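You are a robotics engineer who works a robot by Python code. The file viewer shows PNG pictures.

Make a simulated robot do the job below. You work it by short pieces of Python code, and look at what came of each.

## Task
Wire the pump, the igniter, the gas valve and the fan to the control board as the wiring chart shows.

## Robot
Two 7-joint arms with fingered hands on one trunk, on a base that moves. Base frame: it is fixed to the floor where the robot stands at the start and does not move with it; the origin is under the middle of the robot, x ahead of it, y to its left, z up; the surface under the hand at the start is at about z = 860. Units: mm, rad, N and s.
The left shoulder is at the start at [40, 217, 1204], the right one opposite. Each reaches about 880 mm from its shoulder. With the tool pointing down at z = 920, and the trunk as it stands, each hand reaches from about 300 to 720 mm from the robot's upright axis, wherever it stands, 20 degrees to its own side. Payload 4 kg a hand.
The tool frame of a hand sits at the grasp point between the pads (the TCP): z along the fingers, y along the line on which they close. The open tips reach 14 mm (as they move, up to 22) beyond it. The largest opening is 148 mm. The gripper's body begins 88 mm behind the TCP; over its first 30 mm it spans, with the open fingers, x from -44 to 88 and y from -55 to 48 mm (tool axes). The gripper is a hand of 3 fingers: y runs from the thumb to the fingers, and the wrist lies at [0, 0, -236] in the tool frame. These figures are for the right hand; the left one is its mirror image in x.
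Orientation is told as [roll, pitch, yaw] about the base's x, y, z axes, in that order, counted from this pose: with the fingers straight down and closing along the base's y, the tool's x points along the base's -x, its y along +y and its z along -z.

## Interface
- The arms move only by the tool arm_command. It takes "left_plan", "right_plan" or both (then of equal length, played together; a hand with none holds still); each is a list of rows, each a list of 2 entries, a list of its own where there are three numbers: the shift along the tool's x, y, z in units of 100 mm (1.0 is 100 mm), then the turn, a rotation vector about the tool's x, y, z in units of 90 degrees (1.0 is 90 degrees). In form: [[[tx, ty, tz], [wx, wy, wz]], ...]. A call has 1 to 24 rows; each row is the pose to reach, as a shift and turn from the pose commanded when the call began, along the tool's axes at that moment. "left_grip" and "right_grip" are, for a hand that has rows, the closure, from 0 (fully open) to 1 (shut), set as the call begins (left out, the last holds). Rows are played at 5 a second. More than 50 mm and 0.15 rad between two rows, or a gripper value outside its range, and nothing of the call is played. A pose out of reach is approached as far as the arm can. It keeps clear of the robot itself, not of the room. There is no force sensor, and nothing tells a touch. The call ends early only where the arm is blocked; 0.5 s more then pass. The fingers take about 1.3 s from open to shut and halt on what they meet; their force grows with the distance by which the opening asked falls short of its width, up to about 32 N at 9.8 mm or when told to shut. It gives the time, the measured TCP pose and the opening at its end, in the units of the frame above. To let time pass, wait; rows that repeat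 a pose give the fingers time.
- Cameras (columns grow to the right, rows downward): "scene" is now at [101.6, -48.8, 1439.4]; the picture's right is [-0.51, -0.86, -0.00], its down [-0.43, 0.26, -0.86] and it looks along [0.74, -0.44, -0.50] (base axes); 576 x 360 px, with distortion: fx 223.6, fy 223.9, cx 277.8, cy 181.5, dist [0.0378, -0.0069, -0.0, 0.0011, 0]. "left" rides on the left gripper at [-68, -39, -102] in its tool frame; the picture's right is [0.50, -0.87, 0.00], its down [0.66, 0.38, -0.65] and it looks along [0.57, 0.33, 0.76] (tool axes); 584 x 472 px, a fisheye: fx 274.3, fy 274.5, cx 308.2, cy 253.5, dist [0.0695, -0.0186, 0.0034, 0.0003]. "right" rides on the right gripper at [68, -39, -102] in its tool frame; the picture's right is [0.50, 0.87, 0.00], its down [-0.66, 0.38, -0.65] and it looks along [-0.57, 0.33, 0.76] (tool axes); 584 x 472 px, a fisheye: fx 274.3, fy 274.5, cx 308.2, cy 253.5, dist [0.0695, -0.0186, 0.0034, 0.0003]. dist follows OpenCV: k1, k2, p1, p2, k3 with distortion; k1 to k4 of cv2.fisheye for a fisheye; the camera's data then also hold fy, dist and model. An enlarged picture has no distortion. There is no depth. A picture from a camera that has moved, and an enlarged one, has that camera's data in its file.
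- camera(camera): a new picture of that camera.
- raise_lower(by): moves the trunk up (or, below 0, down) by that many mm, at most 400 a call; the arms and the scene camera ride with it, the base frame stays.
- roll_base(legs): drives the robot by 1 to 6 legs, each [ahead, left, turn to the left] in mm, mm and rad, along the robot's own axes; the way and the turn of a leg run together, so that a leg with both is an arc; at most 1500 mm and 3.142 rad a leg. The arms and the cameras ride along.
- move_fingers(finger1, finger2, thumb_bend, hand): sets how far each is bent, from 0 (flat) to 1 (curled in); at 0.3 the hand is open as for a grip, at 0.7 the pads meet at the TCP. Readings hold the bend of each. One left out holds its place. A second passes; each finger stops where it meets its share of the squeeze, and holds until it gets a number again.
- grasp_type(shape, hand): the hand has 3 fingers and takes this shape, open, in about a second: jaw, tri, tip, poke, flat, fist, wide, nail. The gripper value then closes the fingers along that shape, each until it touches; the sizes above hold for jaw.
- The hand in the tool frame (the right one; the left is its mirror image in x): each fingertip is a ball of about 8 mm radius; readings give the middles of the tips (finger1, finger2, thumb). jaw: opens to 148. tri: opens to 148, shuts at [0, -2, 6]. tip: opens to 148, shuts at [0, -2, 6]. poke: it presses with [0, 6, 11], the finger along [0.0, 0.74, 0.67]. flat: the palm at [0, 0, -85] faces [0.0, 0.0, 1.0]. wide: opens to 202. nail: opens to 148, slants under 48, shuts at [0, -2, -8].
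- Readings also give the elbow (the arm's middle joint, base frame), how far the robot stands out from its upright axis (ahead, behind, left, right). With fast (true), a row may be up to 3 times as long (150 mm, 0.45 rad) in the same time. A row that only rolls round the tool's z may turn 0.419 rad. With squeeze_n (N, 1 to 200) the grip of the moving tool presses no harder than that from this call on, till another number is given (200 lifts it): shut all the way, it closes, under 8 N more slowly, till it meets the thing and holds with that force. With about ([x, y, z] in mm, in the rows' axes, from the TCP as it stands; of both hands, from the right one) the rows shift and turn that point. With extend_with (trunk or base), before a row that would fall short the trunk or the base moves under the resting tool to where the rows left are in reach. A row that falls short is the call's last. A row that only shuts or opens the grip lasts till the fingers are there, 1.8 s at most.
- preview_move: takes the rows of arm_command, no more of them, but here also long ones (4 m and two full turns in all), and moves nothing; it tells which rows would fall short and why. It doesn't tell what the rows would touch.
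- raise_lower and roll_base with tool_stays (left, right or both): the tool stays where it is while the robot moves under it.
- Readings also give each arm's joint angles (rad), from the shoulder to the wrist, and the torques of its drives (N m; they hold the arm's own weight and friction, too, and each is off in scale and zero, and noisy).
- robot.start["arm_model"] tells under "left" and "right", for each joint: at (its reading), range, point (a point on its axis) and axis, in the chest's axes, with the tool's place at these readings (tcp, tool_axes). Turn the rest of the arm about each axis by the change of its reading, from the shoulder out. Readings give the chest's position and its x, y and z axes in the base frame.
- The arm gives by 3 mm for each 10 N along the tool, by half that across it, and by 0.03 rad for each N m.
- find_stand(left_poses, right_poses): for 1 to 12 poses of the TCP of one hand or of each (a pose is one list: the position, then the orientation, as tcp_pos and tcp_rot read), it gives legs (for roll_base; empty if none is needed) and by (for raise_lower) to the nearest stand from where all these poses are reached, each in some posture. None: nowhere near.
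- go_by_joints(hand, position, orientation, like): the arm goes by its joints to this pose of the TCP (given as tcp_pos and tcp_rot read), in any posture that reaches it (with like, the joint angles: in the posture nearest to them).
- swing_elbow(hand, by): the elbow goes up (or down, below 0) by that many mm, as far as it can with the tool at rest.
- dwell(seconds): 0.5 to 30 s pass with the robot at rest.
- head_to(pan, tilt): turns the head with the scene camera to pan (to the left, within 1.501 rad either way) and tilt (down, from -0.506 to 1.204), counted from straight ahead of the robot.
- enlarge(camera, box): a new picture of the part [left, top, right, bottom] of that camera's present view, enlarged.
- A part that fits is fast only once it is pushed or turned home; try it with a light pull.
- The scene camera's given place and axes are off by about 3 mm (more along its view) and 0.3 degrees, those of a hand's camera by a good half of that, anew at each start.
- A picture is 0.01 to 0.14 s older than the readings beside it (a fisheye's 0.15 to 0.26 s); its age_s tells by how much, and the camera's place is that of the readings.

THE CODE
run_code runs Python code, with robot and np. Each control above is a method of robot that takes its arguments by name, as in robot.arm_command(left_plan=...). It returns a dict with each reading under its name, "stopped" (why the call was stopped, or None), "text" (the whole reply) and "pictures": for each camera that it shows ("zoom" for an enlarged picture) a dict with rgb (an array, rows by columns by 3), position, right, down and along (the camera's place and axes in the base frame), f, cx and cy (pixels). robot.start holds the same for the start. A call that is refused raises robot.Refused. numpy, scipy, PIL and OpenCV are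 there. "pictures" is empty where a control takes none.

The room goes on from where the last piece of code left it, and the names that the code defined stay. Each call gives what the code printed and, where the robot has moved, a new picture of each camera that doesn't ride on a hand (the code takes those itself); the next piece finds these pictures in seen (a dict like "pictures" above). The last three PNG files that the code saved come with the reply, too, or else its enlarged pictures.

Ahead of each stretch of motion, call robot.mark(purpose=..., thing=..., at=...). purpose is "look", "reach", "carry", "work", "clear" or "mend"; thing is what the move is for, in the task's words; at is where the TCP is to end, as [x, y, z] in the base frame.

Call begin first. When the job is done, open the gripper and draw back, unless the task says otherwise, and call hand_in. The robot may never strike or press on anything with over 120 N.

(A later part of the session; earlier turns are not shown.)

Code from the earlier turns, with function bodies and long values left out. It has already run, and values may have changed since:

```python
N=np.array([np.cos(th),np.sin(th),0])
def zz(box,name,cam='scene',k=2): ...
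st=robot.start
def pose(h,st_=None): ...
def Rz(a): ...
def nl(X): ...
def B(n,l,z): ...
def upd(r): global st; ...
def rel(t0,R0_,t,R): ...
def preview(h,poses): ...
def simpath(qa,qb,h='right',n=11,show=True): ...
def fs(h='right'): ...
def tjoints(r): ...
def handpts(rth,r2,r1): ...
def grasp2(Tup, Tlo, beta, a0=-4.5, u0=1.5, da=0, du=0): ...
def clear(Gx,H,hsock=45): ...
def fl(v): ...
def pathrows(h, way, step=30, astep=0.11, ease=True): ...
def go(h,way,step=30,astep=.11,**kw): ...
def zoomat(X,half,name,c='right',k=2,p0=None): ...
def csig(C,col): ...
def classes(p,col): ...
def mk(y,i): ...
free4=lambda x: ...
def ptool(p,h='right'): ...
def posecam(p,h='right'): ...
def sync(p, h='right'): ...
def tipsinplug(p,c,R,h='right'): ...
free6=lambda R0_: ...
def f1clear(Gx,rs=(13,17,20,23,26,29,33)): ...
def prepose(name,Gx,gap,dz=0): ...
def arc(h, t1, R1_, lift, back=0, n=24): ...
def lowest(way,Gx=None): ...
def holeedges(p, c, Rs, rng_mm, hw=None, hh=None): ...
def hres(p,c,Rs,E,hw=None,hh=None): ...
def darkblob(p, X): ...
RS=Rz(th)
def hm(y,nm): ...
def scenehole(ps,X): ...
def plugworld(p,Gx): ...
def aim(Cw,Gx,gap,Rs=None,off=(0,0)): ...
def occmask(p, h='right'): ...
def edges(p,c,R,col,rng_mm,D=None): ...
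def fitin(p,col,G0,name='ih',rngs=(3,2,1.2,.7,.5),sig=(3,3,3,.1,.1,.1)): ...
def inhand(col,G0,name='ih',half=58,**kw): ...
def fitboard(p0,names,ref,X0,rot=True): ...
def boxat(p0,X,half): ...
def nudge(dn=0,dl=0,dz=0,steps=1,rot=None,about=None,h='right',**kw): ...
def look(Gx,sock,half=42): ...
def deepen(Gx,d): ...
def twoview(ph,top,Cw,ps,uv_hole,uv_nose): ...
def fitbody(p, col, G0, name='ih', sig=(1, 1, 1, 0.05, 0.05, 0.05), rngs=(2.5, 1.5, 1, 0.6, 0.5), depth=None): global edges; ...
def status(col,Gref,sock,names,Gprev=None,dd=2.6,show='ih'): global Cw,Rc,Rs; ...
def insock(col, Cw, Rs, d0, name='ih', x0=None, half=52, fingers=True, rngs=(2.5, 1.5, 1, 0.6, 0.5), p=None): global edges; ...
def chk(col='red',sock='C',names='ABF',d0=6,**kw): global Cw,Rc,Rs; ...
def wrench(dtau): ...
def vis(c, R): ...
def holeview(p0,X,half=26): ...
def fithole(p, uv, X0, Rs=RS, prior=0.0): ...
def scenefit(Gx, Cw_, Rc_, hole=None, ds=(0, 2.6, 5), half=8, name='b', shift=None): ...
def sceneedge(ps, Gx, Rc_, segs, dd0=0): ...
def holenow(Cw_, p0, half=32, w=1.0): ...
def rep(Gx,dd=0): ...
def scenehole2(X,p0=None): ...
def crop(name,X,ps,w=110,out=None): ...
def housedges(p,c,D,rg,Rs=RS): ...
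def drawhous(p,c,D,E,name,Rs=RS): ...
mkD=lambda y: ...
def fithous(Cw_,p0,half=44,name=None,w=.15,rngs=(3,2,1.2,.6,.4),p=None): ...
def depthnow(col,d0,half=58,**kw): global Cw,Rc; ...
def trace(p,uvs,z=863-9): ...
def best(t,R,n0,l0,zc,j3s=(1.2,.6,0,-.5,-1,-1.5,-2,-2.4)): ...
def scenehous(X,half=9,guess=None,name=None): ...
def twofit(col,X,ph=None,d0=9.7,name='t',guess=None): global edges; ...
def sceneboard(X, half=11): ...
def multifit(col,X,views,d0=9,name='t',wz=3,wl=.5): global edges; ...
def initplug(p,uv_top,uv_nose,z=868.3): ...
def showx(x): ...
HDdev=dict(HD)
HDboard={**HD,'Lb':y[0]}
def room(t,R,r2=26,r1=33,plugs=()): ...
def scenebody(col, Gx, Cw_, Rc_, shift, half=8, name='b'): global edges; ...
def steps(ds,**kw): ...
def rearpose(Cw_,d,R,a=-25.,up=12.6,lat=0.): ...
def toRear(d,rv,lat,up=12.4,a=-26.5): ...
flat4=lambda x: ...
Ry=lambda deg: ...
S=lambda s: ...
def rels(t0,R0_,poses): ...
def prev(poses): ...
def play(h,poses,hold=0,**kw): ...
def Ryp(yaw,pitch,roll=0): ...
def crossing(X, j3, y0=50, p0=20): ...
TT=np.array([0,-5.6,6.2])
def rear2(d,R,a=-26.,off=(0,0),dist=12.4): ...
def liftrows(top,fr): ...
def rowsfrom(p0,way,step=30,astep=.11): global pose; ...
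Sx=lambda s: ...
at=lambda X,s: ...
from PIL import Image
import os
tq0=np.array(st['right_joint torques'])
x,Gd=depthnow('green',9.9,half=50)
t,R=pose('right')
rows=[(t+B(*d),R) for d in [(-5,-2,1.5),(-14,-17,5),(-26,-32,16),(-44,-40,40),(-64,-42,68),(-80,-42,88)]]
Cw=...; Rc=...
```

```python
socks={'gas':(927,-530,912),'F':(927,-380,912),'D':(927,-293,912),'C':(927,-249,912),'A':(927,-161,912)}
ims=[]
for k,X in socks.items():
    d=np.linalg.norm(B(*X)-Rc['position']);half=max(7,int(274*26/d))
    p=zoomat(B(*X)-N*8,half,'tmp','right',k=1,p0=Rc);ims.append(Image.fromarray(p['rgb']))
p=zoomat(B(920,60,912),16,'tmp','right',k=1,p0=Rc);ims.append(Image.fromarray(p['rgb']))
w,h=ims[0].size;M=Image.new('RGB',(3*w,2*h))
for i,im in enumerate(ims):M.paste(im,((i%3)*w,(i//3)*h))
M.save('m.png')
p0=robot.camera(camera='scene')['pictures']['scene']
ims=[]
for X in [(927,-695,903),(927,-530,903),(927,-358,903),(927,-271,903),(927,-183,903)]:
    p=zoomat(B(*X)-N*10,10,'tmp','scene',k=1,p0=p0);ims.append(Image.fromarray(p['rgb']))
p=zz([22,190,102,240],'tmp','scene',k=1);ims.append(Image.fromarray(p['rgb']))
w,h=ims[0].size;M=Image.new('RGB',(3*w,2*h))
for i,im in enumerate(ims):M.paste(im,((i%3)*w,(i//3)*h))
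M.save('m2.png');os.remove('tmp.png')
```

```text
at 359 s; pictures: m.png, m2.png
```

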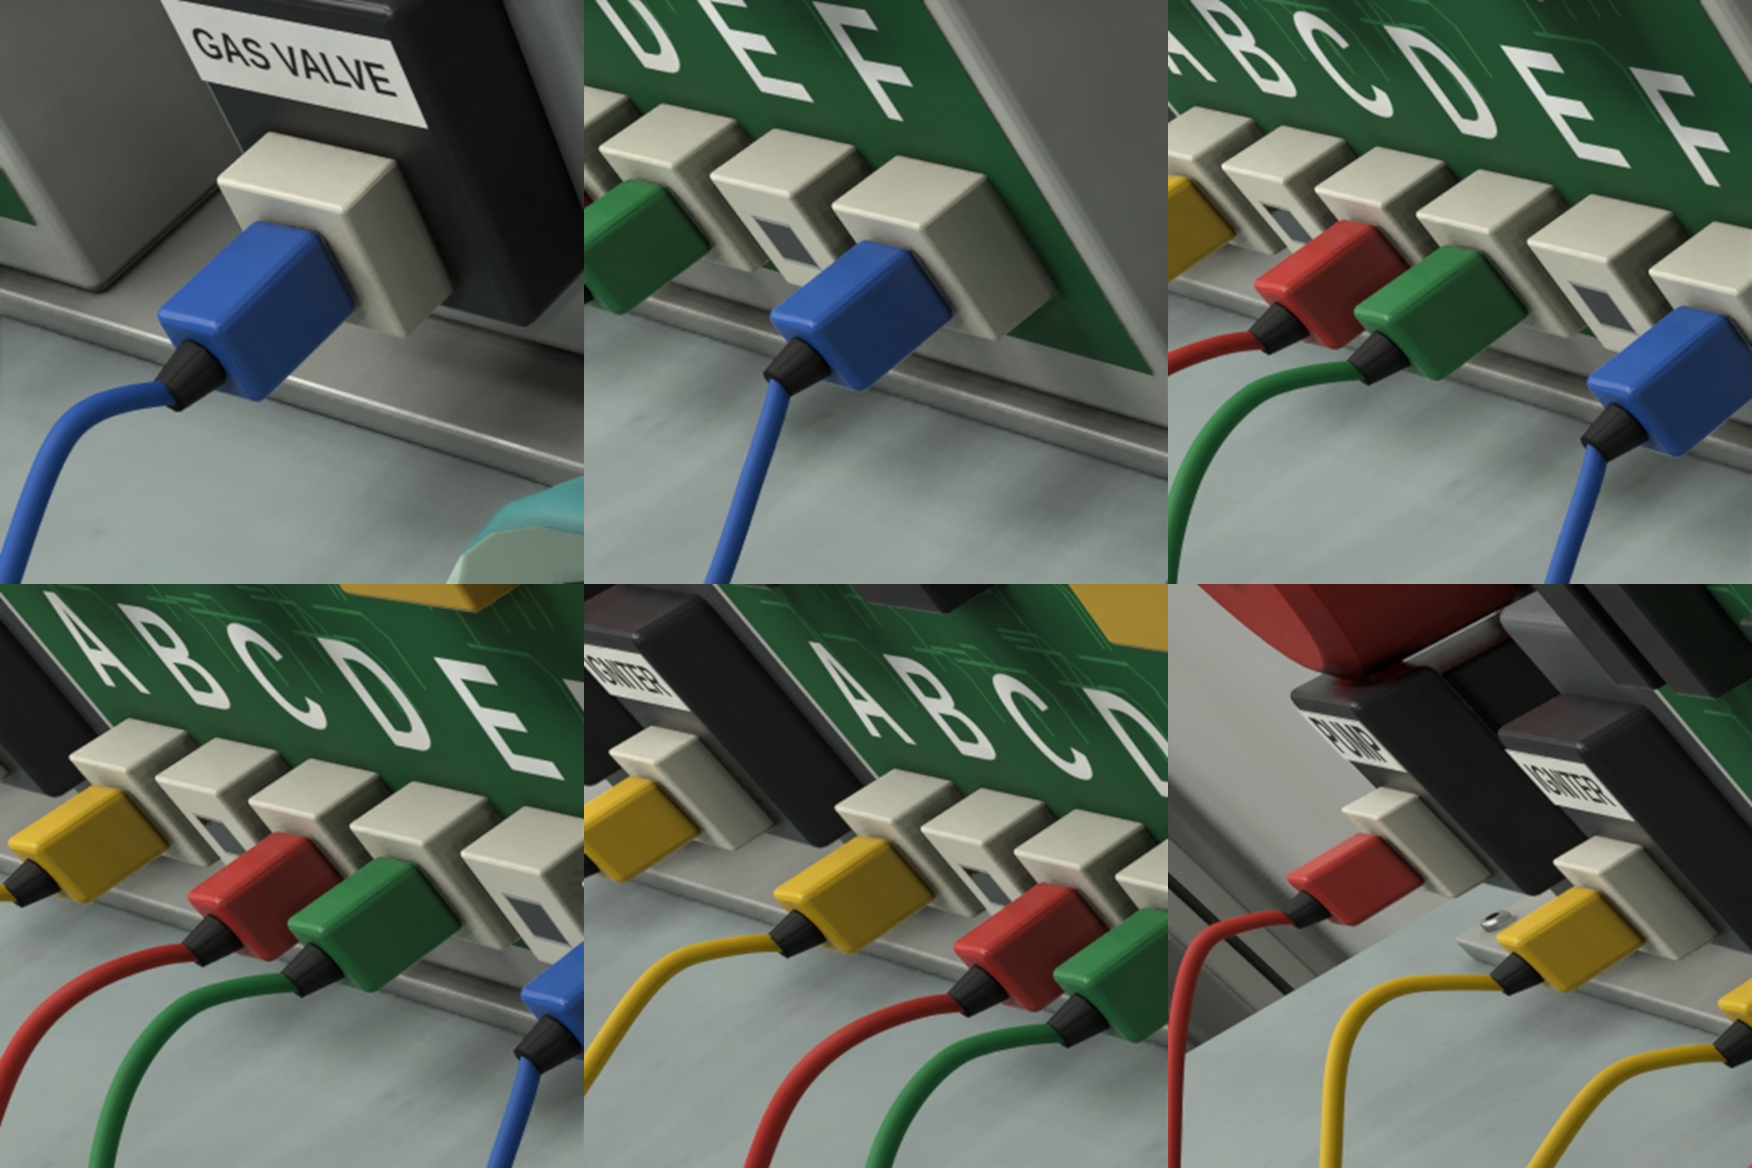

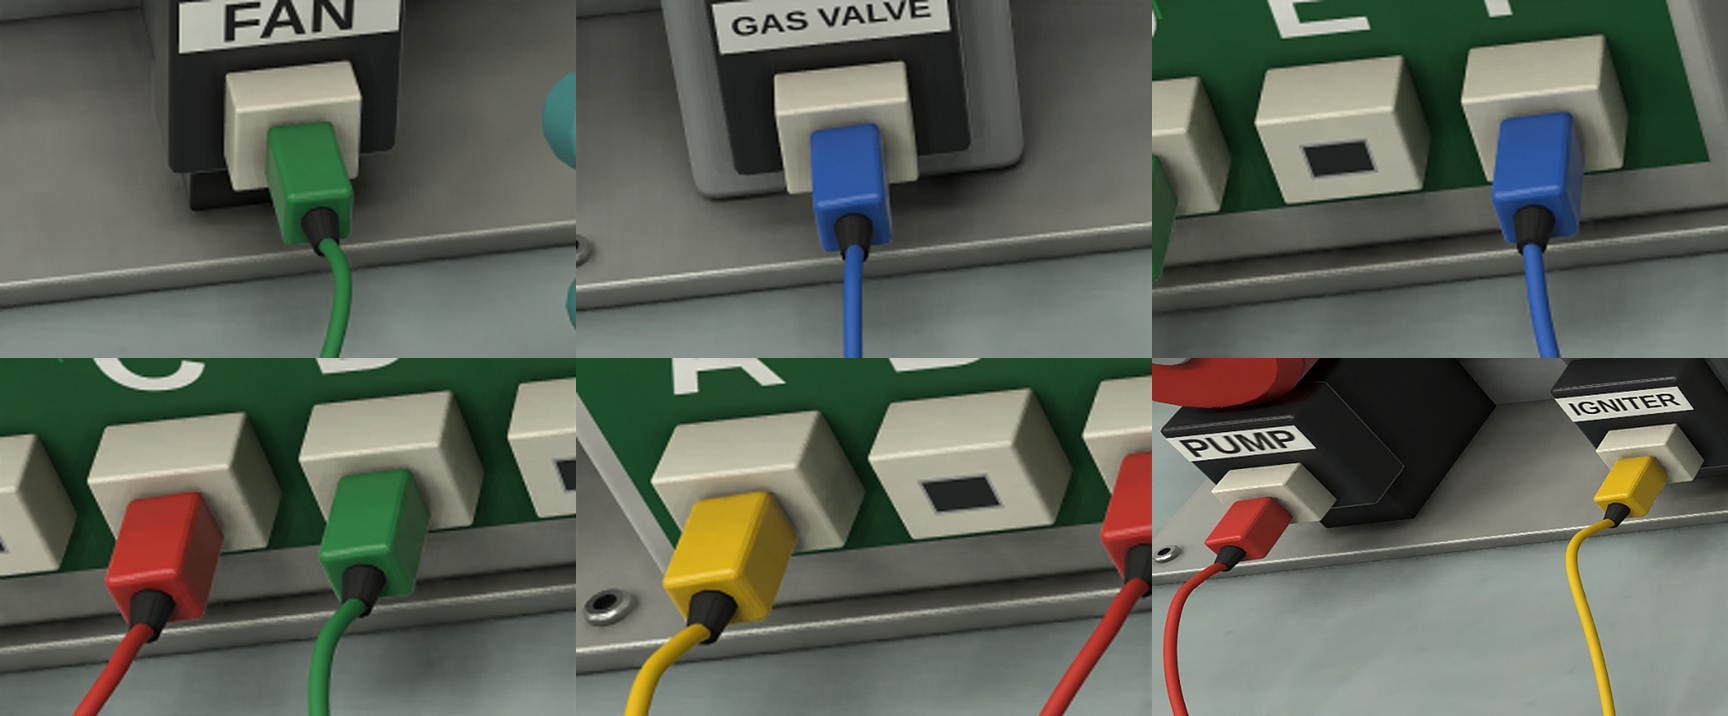

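```python
for k,col,hd in[('gas','blue',HDdev),('F','blue',HDboard),('D','green',HDboard)]:
    HD=hd;X=B(*socks[k]);d=np.linalg.norm(X-Rc['position']);half=max(12,int(274*36/d))
    try:
        X2=fithous(X,Rc,half=half,name=None,rngs=(5,3,2,1.2,.6,.4))
        print(k,end=' ');xx,_=insock(col,X2,RS,10,name='c'+k,half=half,fingers=False,rngs=(3.5,2.5,1.5,1,.6,.5))
    except Exception as e: print(k,'ERR',e)
ims=[Image.open('c%s0.png'%k).resize((780,780)) for k in('gas','F','D')]
M=Image.new('RGB',(2340,780))
for i,im in enumerate(ims):M.paste(im,(i*780,0))
for k in('gas','F','D'):os.remove('c%s0.png'%k);os.remove('c%sraw.png'%k)
M.save('m.png')
```

```text
housing n 47 rms 0.230 [ 925.51 -528.    913.89] moved [-1.49  2.    1.89]
gas fit n [81] rms [0.1]
depth 9.3 off [ 0.01 -0.1 ] turn [-1.67  1.11  2.48] tips (a,up,right) [ -89.2    95.44  233.6  -114.84   54.79  207.   -109.82   94.93  202.22]
housing n 55 rms 0.066 [ 925.68 -381.34  912.35] moved [-1.32 -1.34  0.35]
F fit n [77] rms [0.13]
depth 9.8 off [-0.02  0.04] turn [2.23 0.1  2.67] tips (a,up,right) [ -95.5   120.08  372.47 -121.84   78.22  348.57 -116.03  117.84  341.1 ]
housing n 43 rms 0.061 [ 925.52 -292.64  912.21] moved [-1.48  0.36  0.21]
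D fit n [81] rms [0.13]
depth 10.0 off [-0.07  0.03] turn [1.93 0.49 2.77] tips (a,up,right) [-101.22  120.5   461.4  -127.23   78.58  437.25 -121.69  118.28  429.99]
at 359 s; pictures: none, as the robot has not moved
```

```python
HD=HDdev
X=B(927,-529,912)
X2=fithous(X,Rc,half=26,name='h',w=.5,rngs=(2.5,1.5,1,.6,.4))
ph=zoomat(X2-N*9,24,'v','right',p0=Rc)
xx,_=insock('blue',X2,RS,10,name='a',fingers=False,p=ph,rngs=(3,2,1.5,1,.6,.5))
try: twofit('blue',X2,ph,name=None)
except Exception as e: print('ERR',e)
```

```text
housing n 31 rms 0.173 [ 926.09 -527.52  913.44] moved [-0.91  1.48  1.44]
fit n [80] rms [0.09]
depth 9.2 off [ 0.06 -0.  ] turn [-1.41  0.68  1.96] tips (a,up,right) [ -86.75   97.58  234.62 -112.94   57.01  208.45 -107.67   97.09  203.43]
scene housing n 61 rms 0.15 shift [ 0.14 -0.86  9.1 ]
fit n [67, 79] rms [0.28, 0.09]
depth 9.40 off [ 0.24 -0.13] turn [-1.48  0.16  1.08]
at 359 s; pictures: h.png, v.png, a0.png
```

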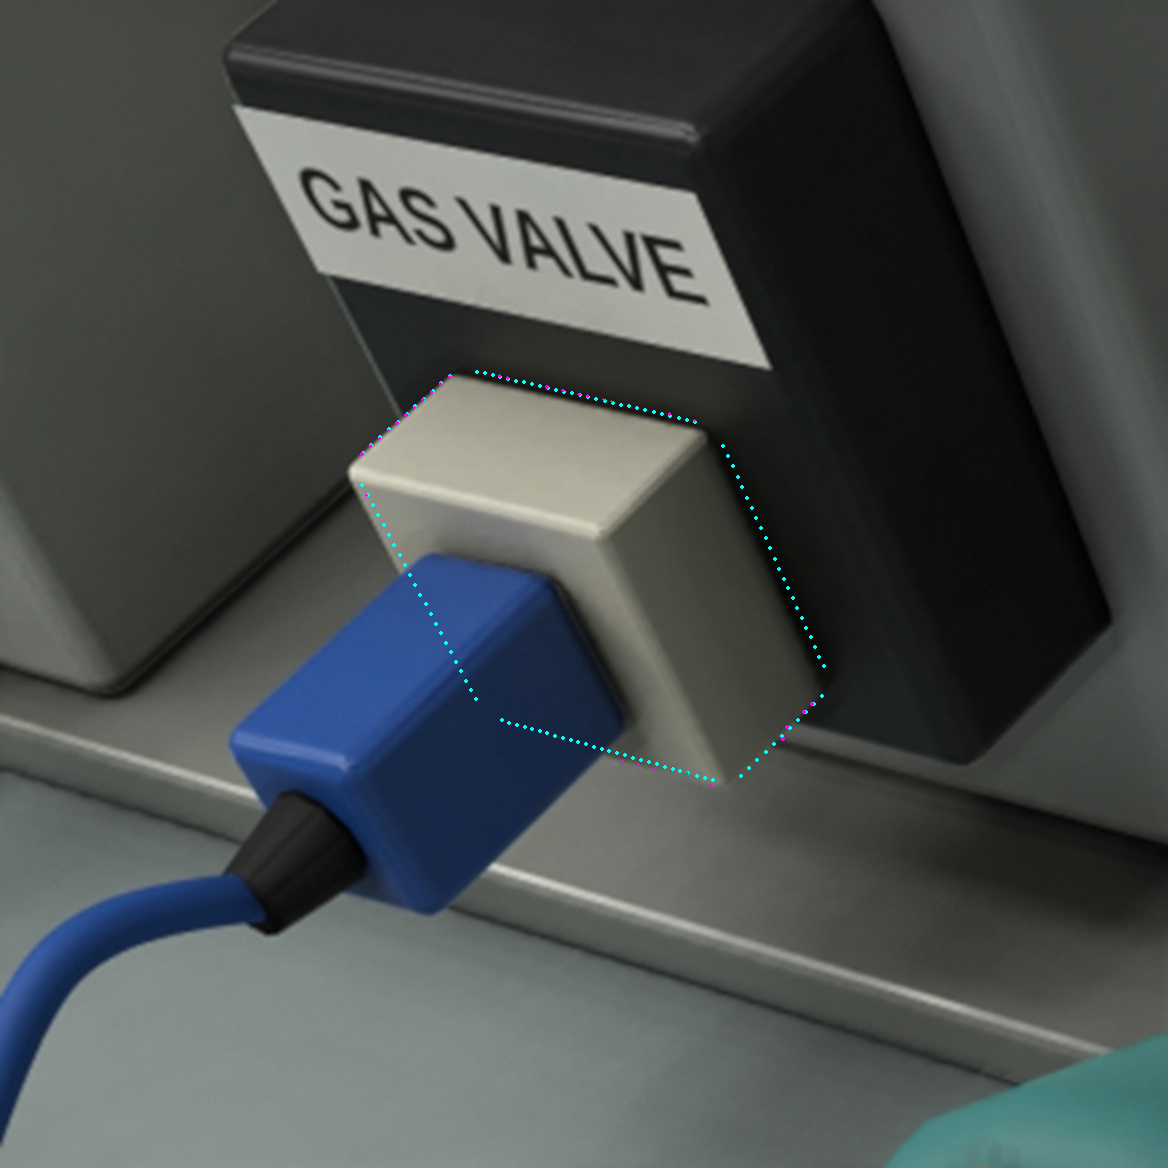

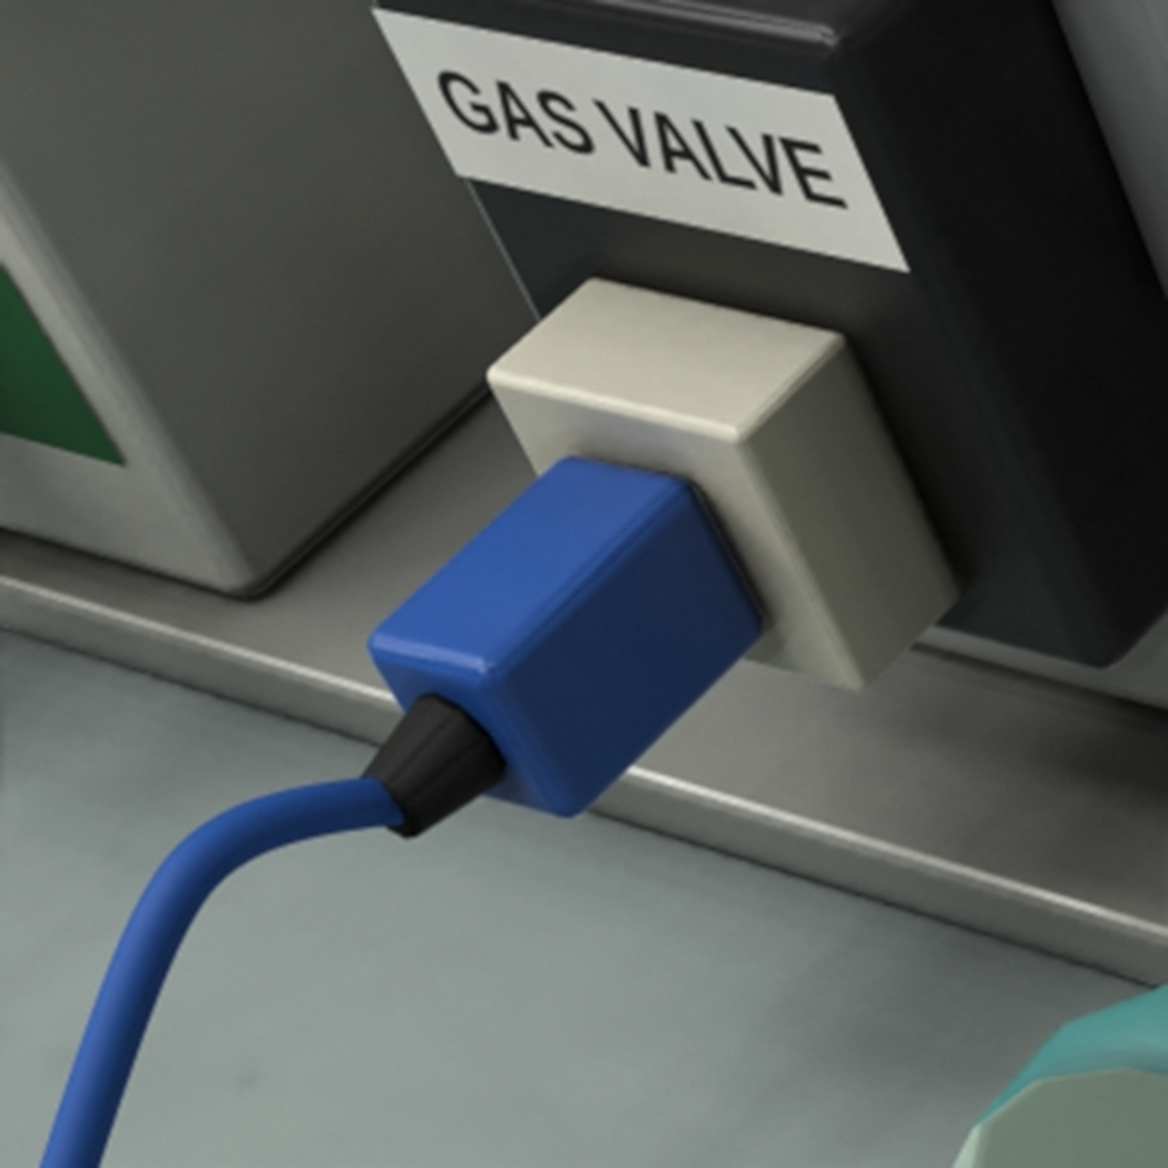

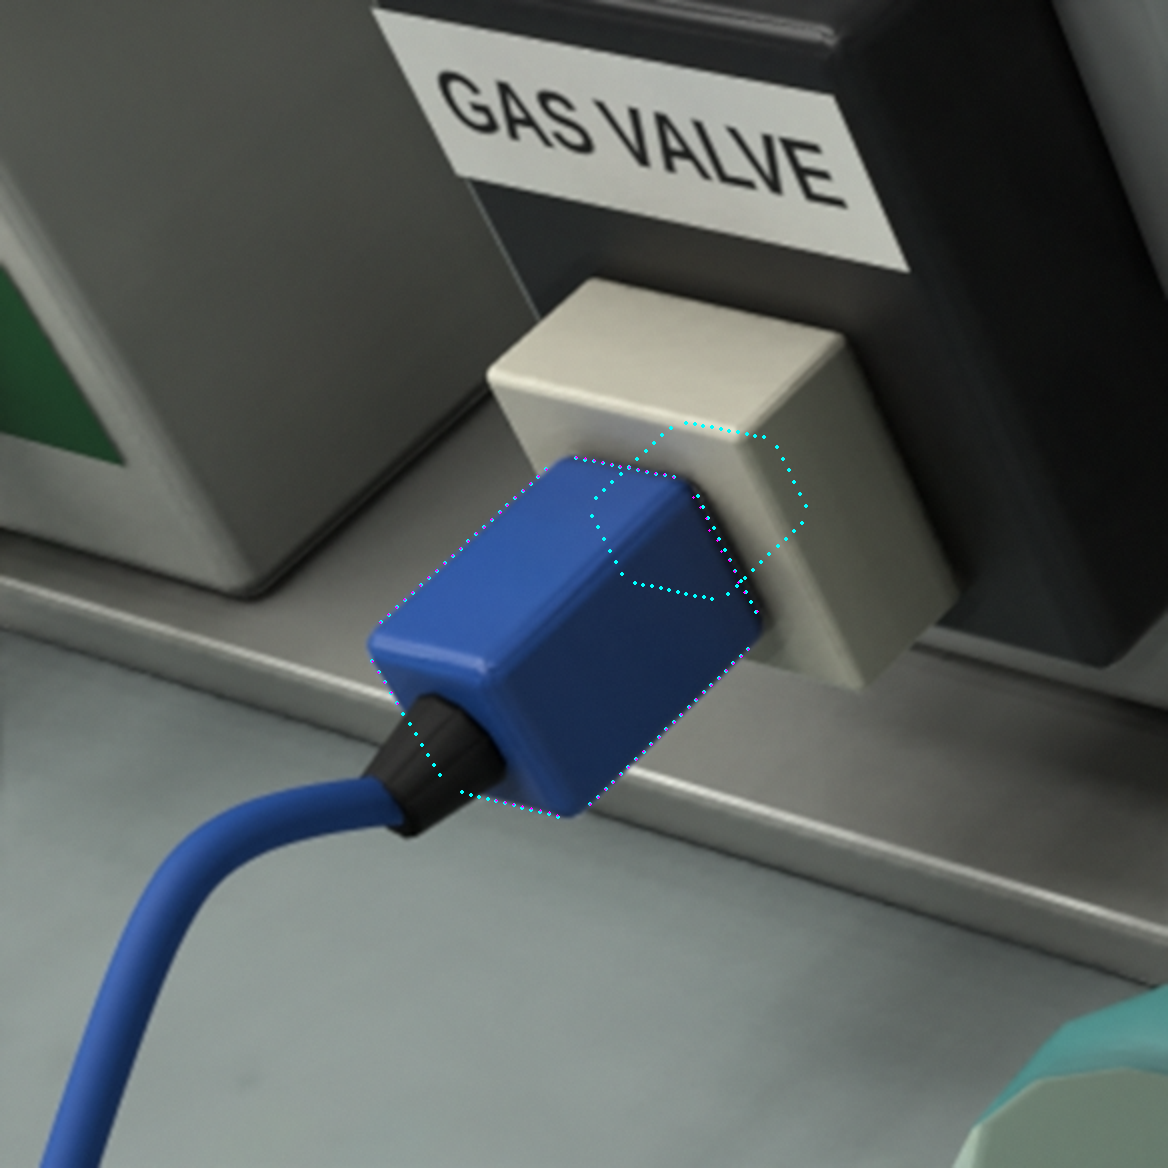

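```python
X3=fithous(X2-N*0.8,Rc,half=26,name='h',w=.5,rngs=(.8,.6,.4))
xx,_=insock('blue',X3,RS,10,name=None,fingers=False,p=ph,rngs=(2,1.5,1,.6,.5))
```

```text
housing n 40 rms 0.231 [ 925.51 -527.52  913.52] moved [ 0.22 -0.    0.08]
fit n [80] rms [0.09]
depth 9.7 off [-0.   -0.03] turn [-1.43  0.68  2.  ] tips (a,up,right) [ -86.89   97.45  234.53 -113.06   56.89  208.33 -107.79   96.97  203.33]
at 359 s; pictures: h.png
```

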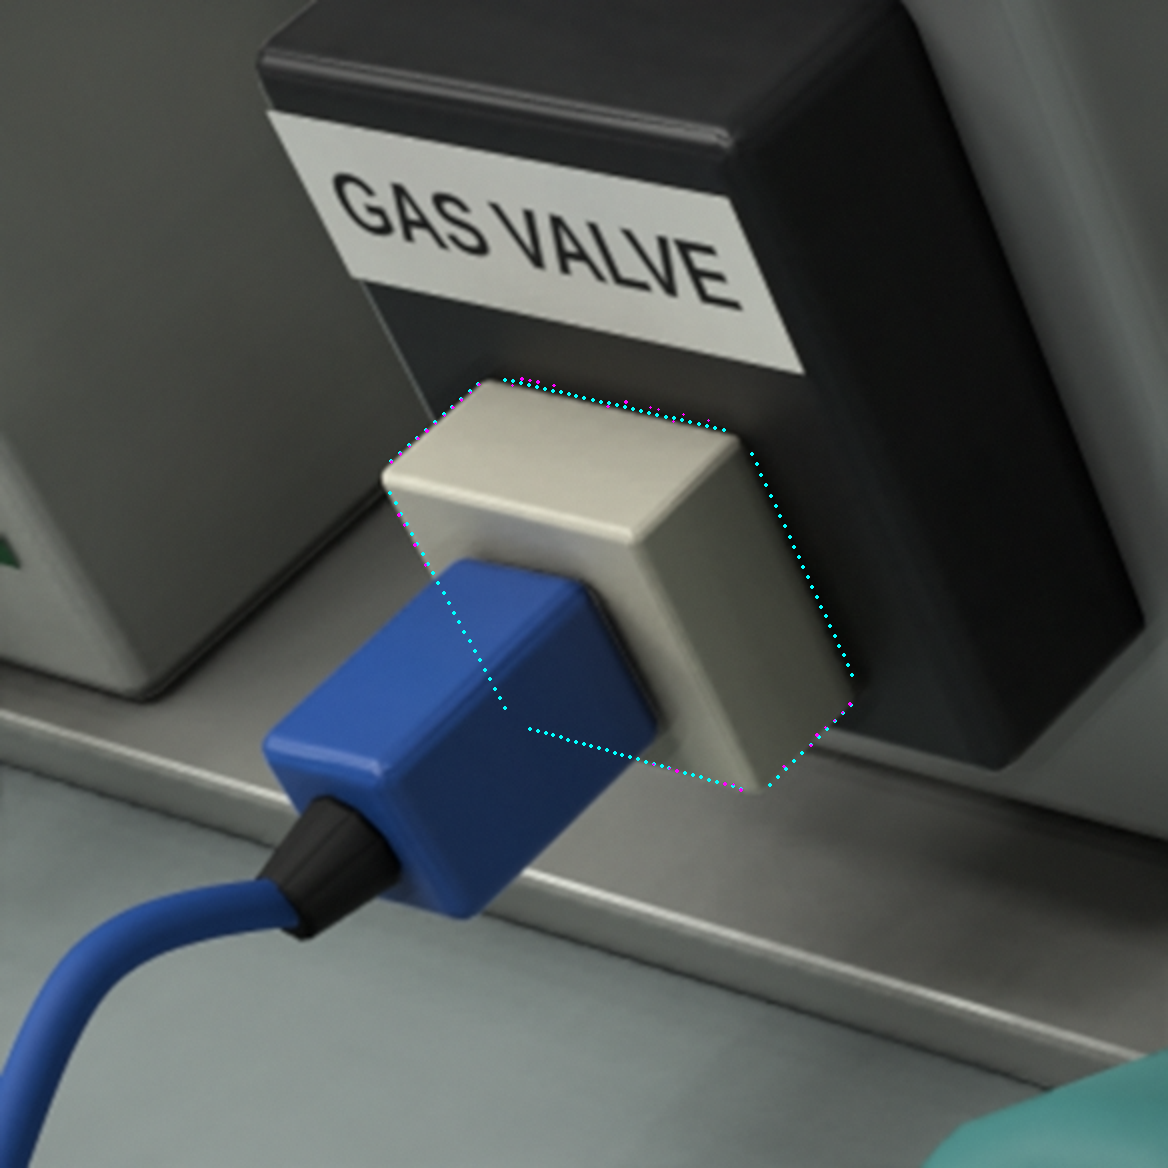

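```python
t,R=pose('right');t1=t+B(-100,-10,60)
rows=pathrows('right',[(t1,R)],step=20)
if prev(rows):
    robot.mark(purpose='clear',thing='hands clear of the wired board',at=fl(t1))
    play('right',rows,right_grip=0.0)
print(st['right_opening'],st['left_opening'],nl(np.array(st['left_tcp_pos'])))
pz=zz([0,30,340,320],'w','scene',k=3)
```

```text
every row is in reach
t 360.8 at [ 712.29 -754.72 1069.2 ] err [ 0.1  -0.87 -1.3 ] rot err deg [-0.    0.13 -0.18] q [ 0.14  0.8  -0.18  2.25  1.07 -0.76  2.57] elbow z 1007.7
148.0 147.9 [ 508.53 -592.75 1486.2 ]
at 361 s; pictures: scene, w.png
```

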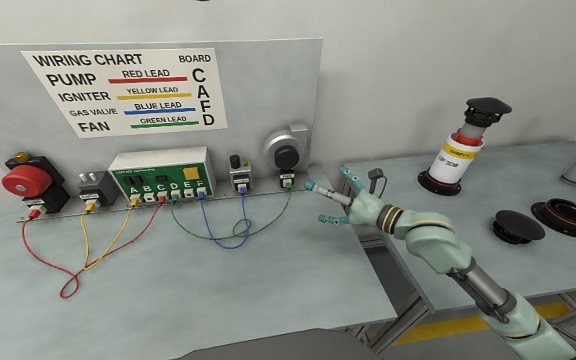

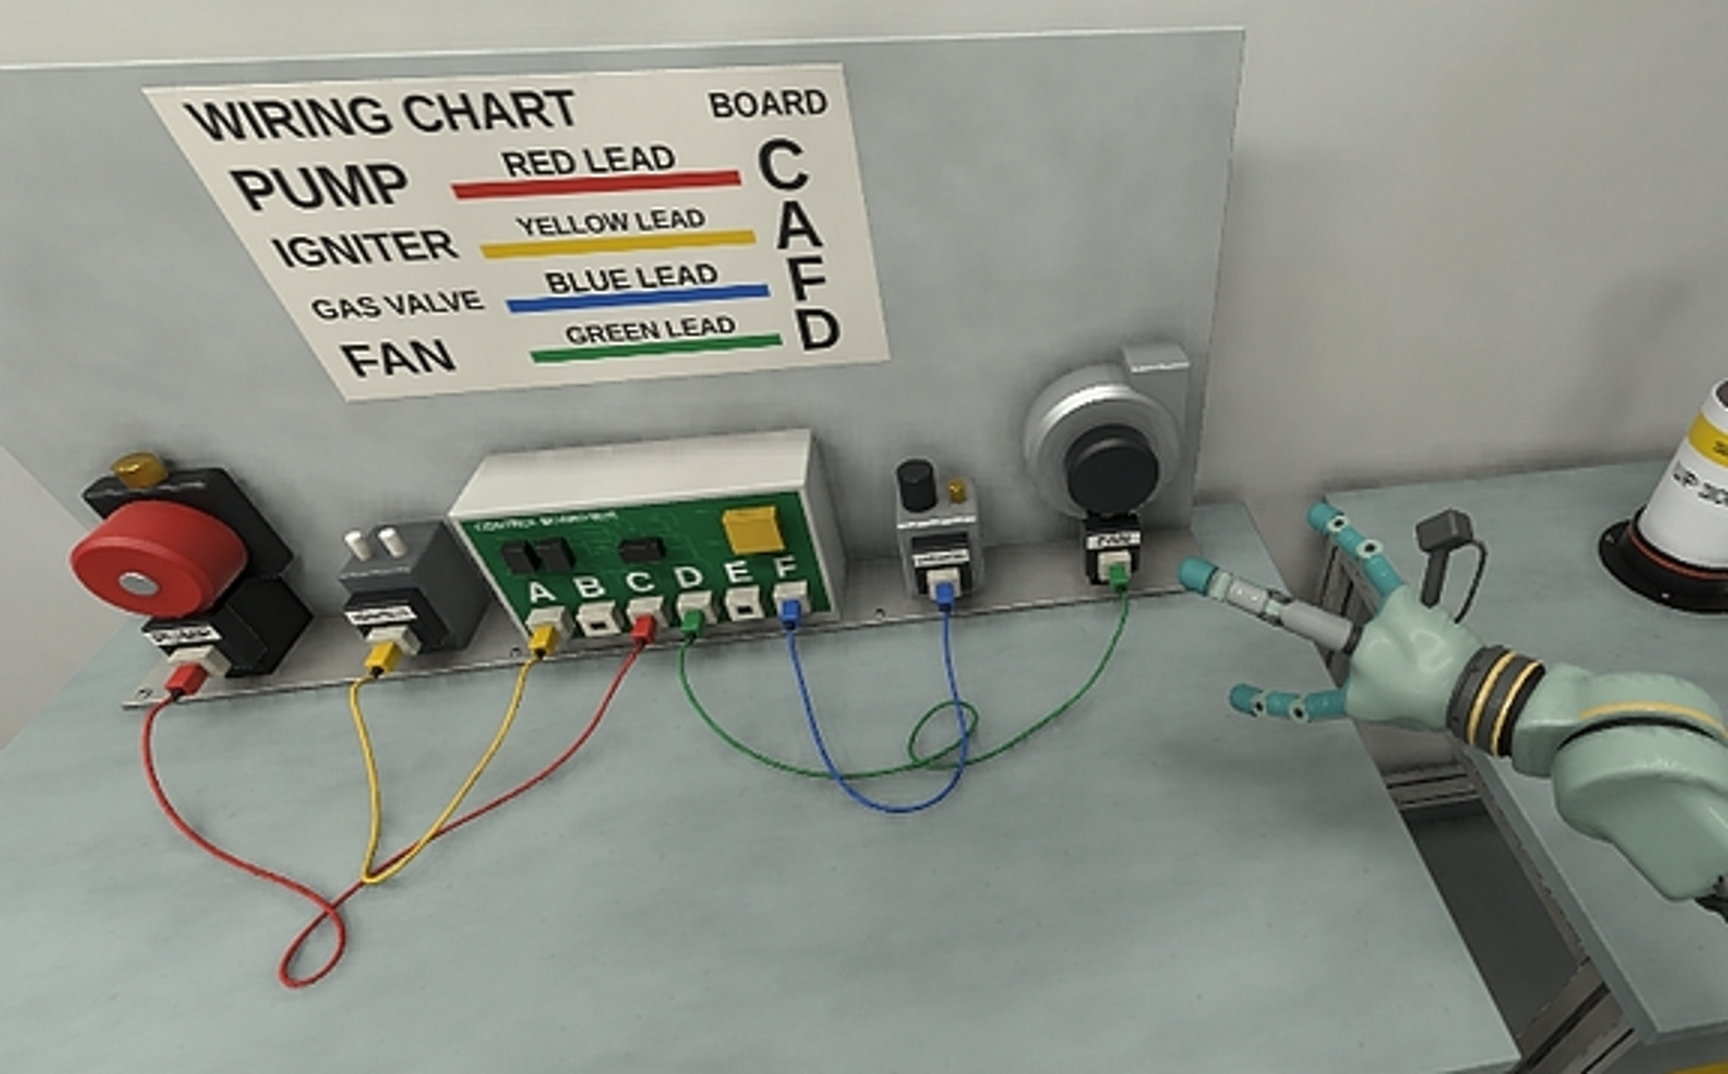

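Request:
hand_in()

```text
Handed in.
```

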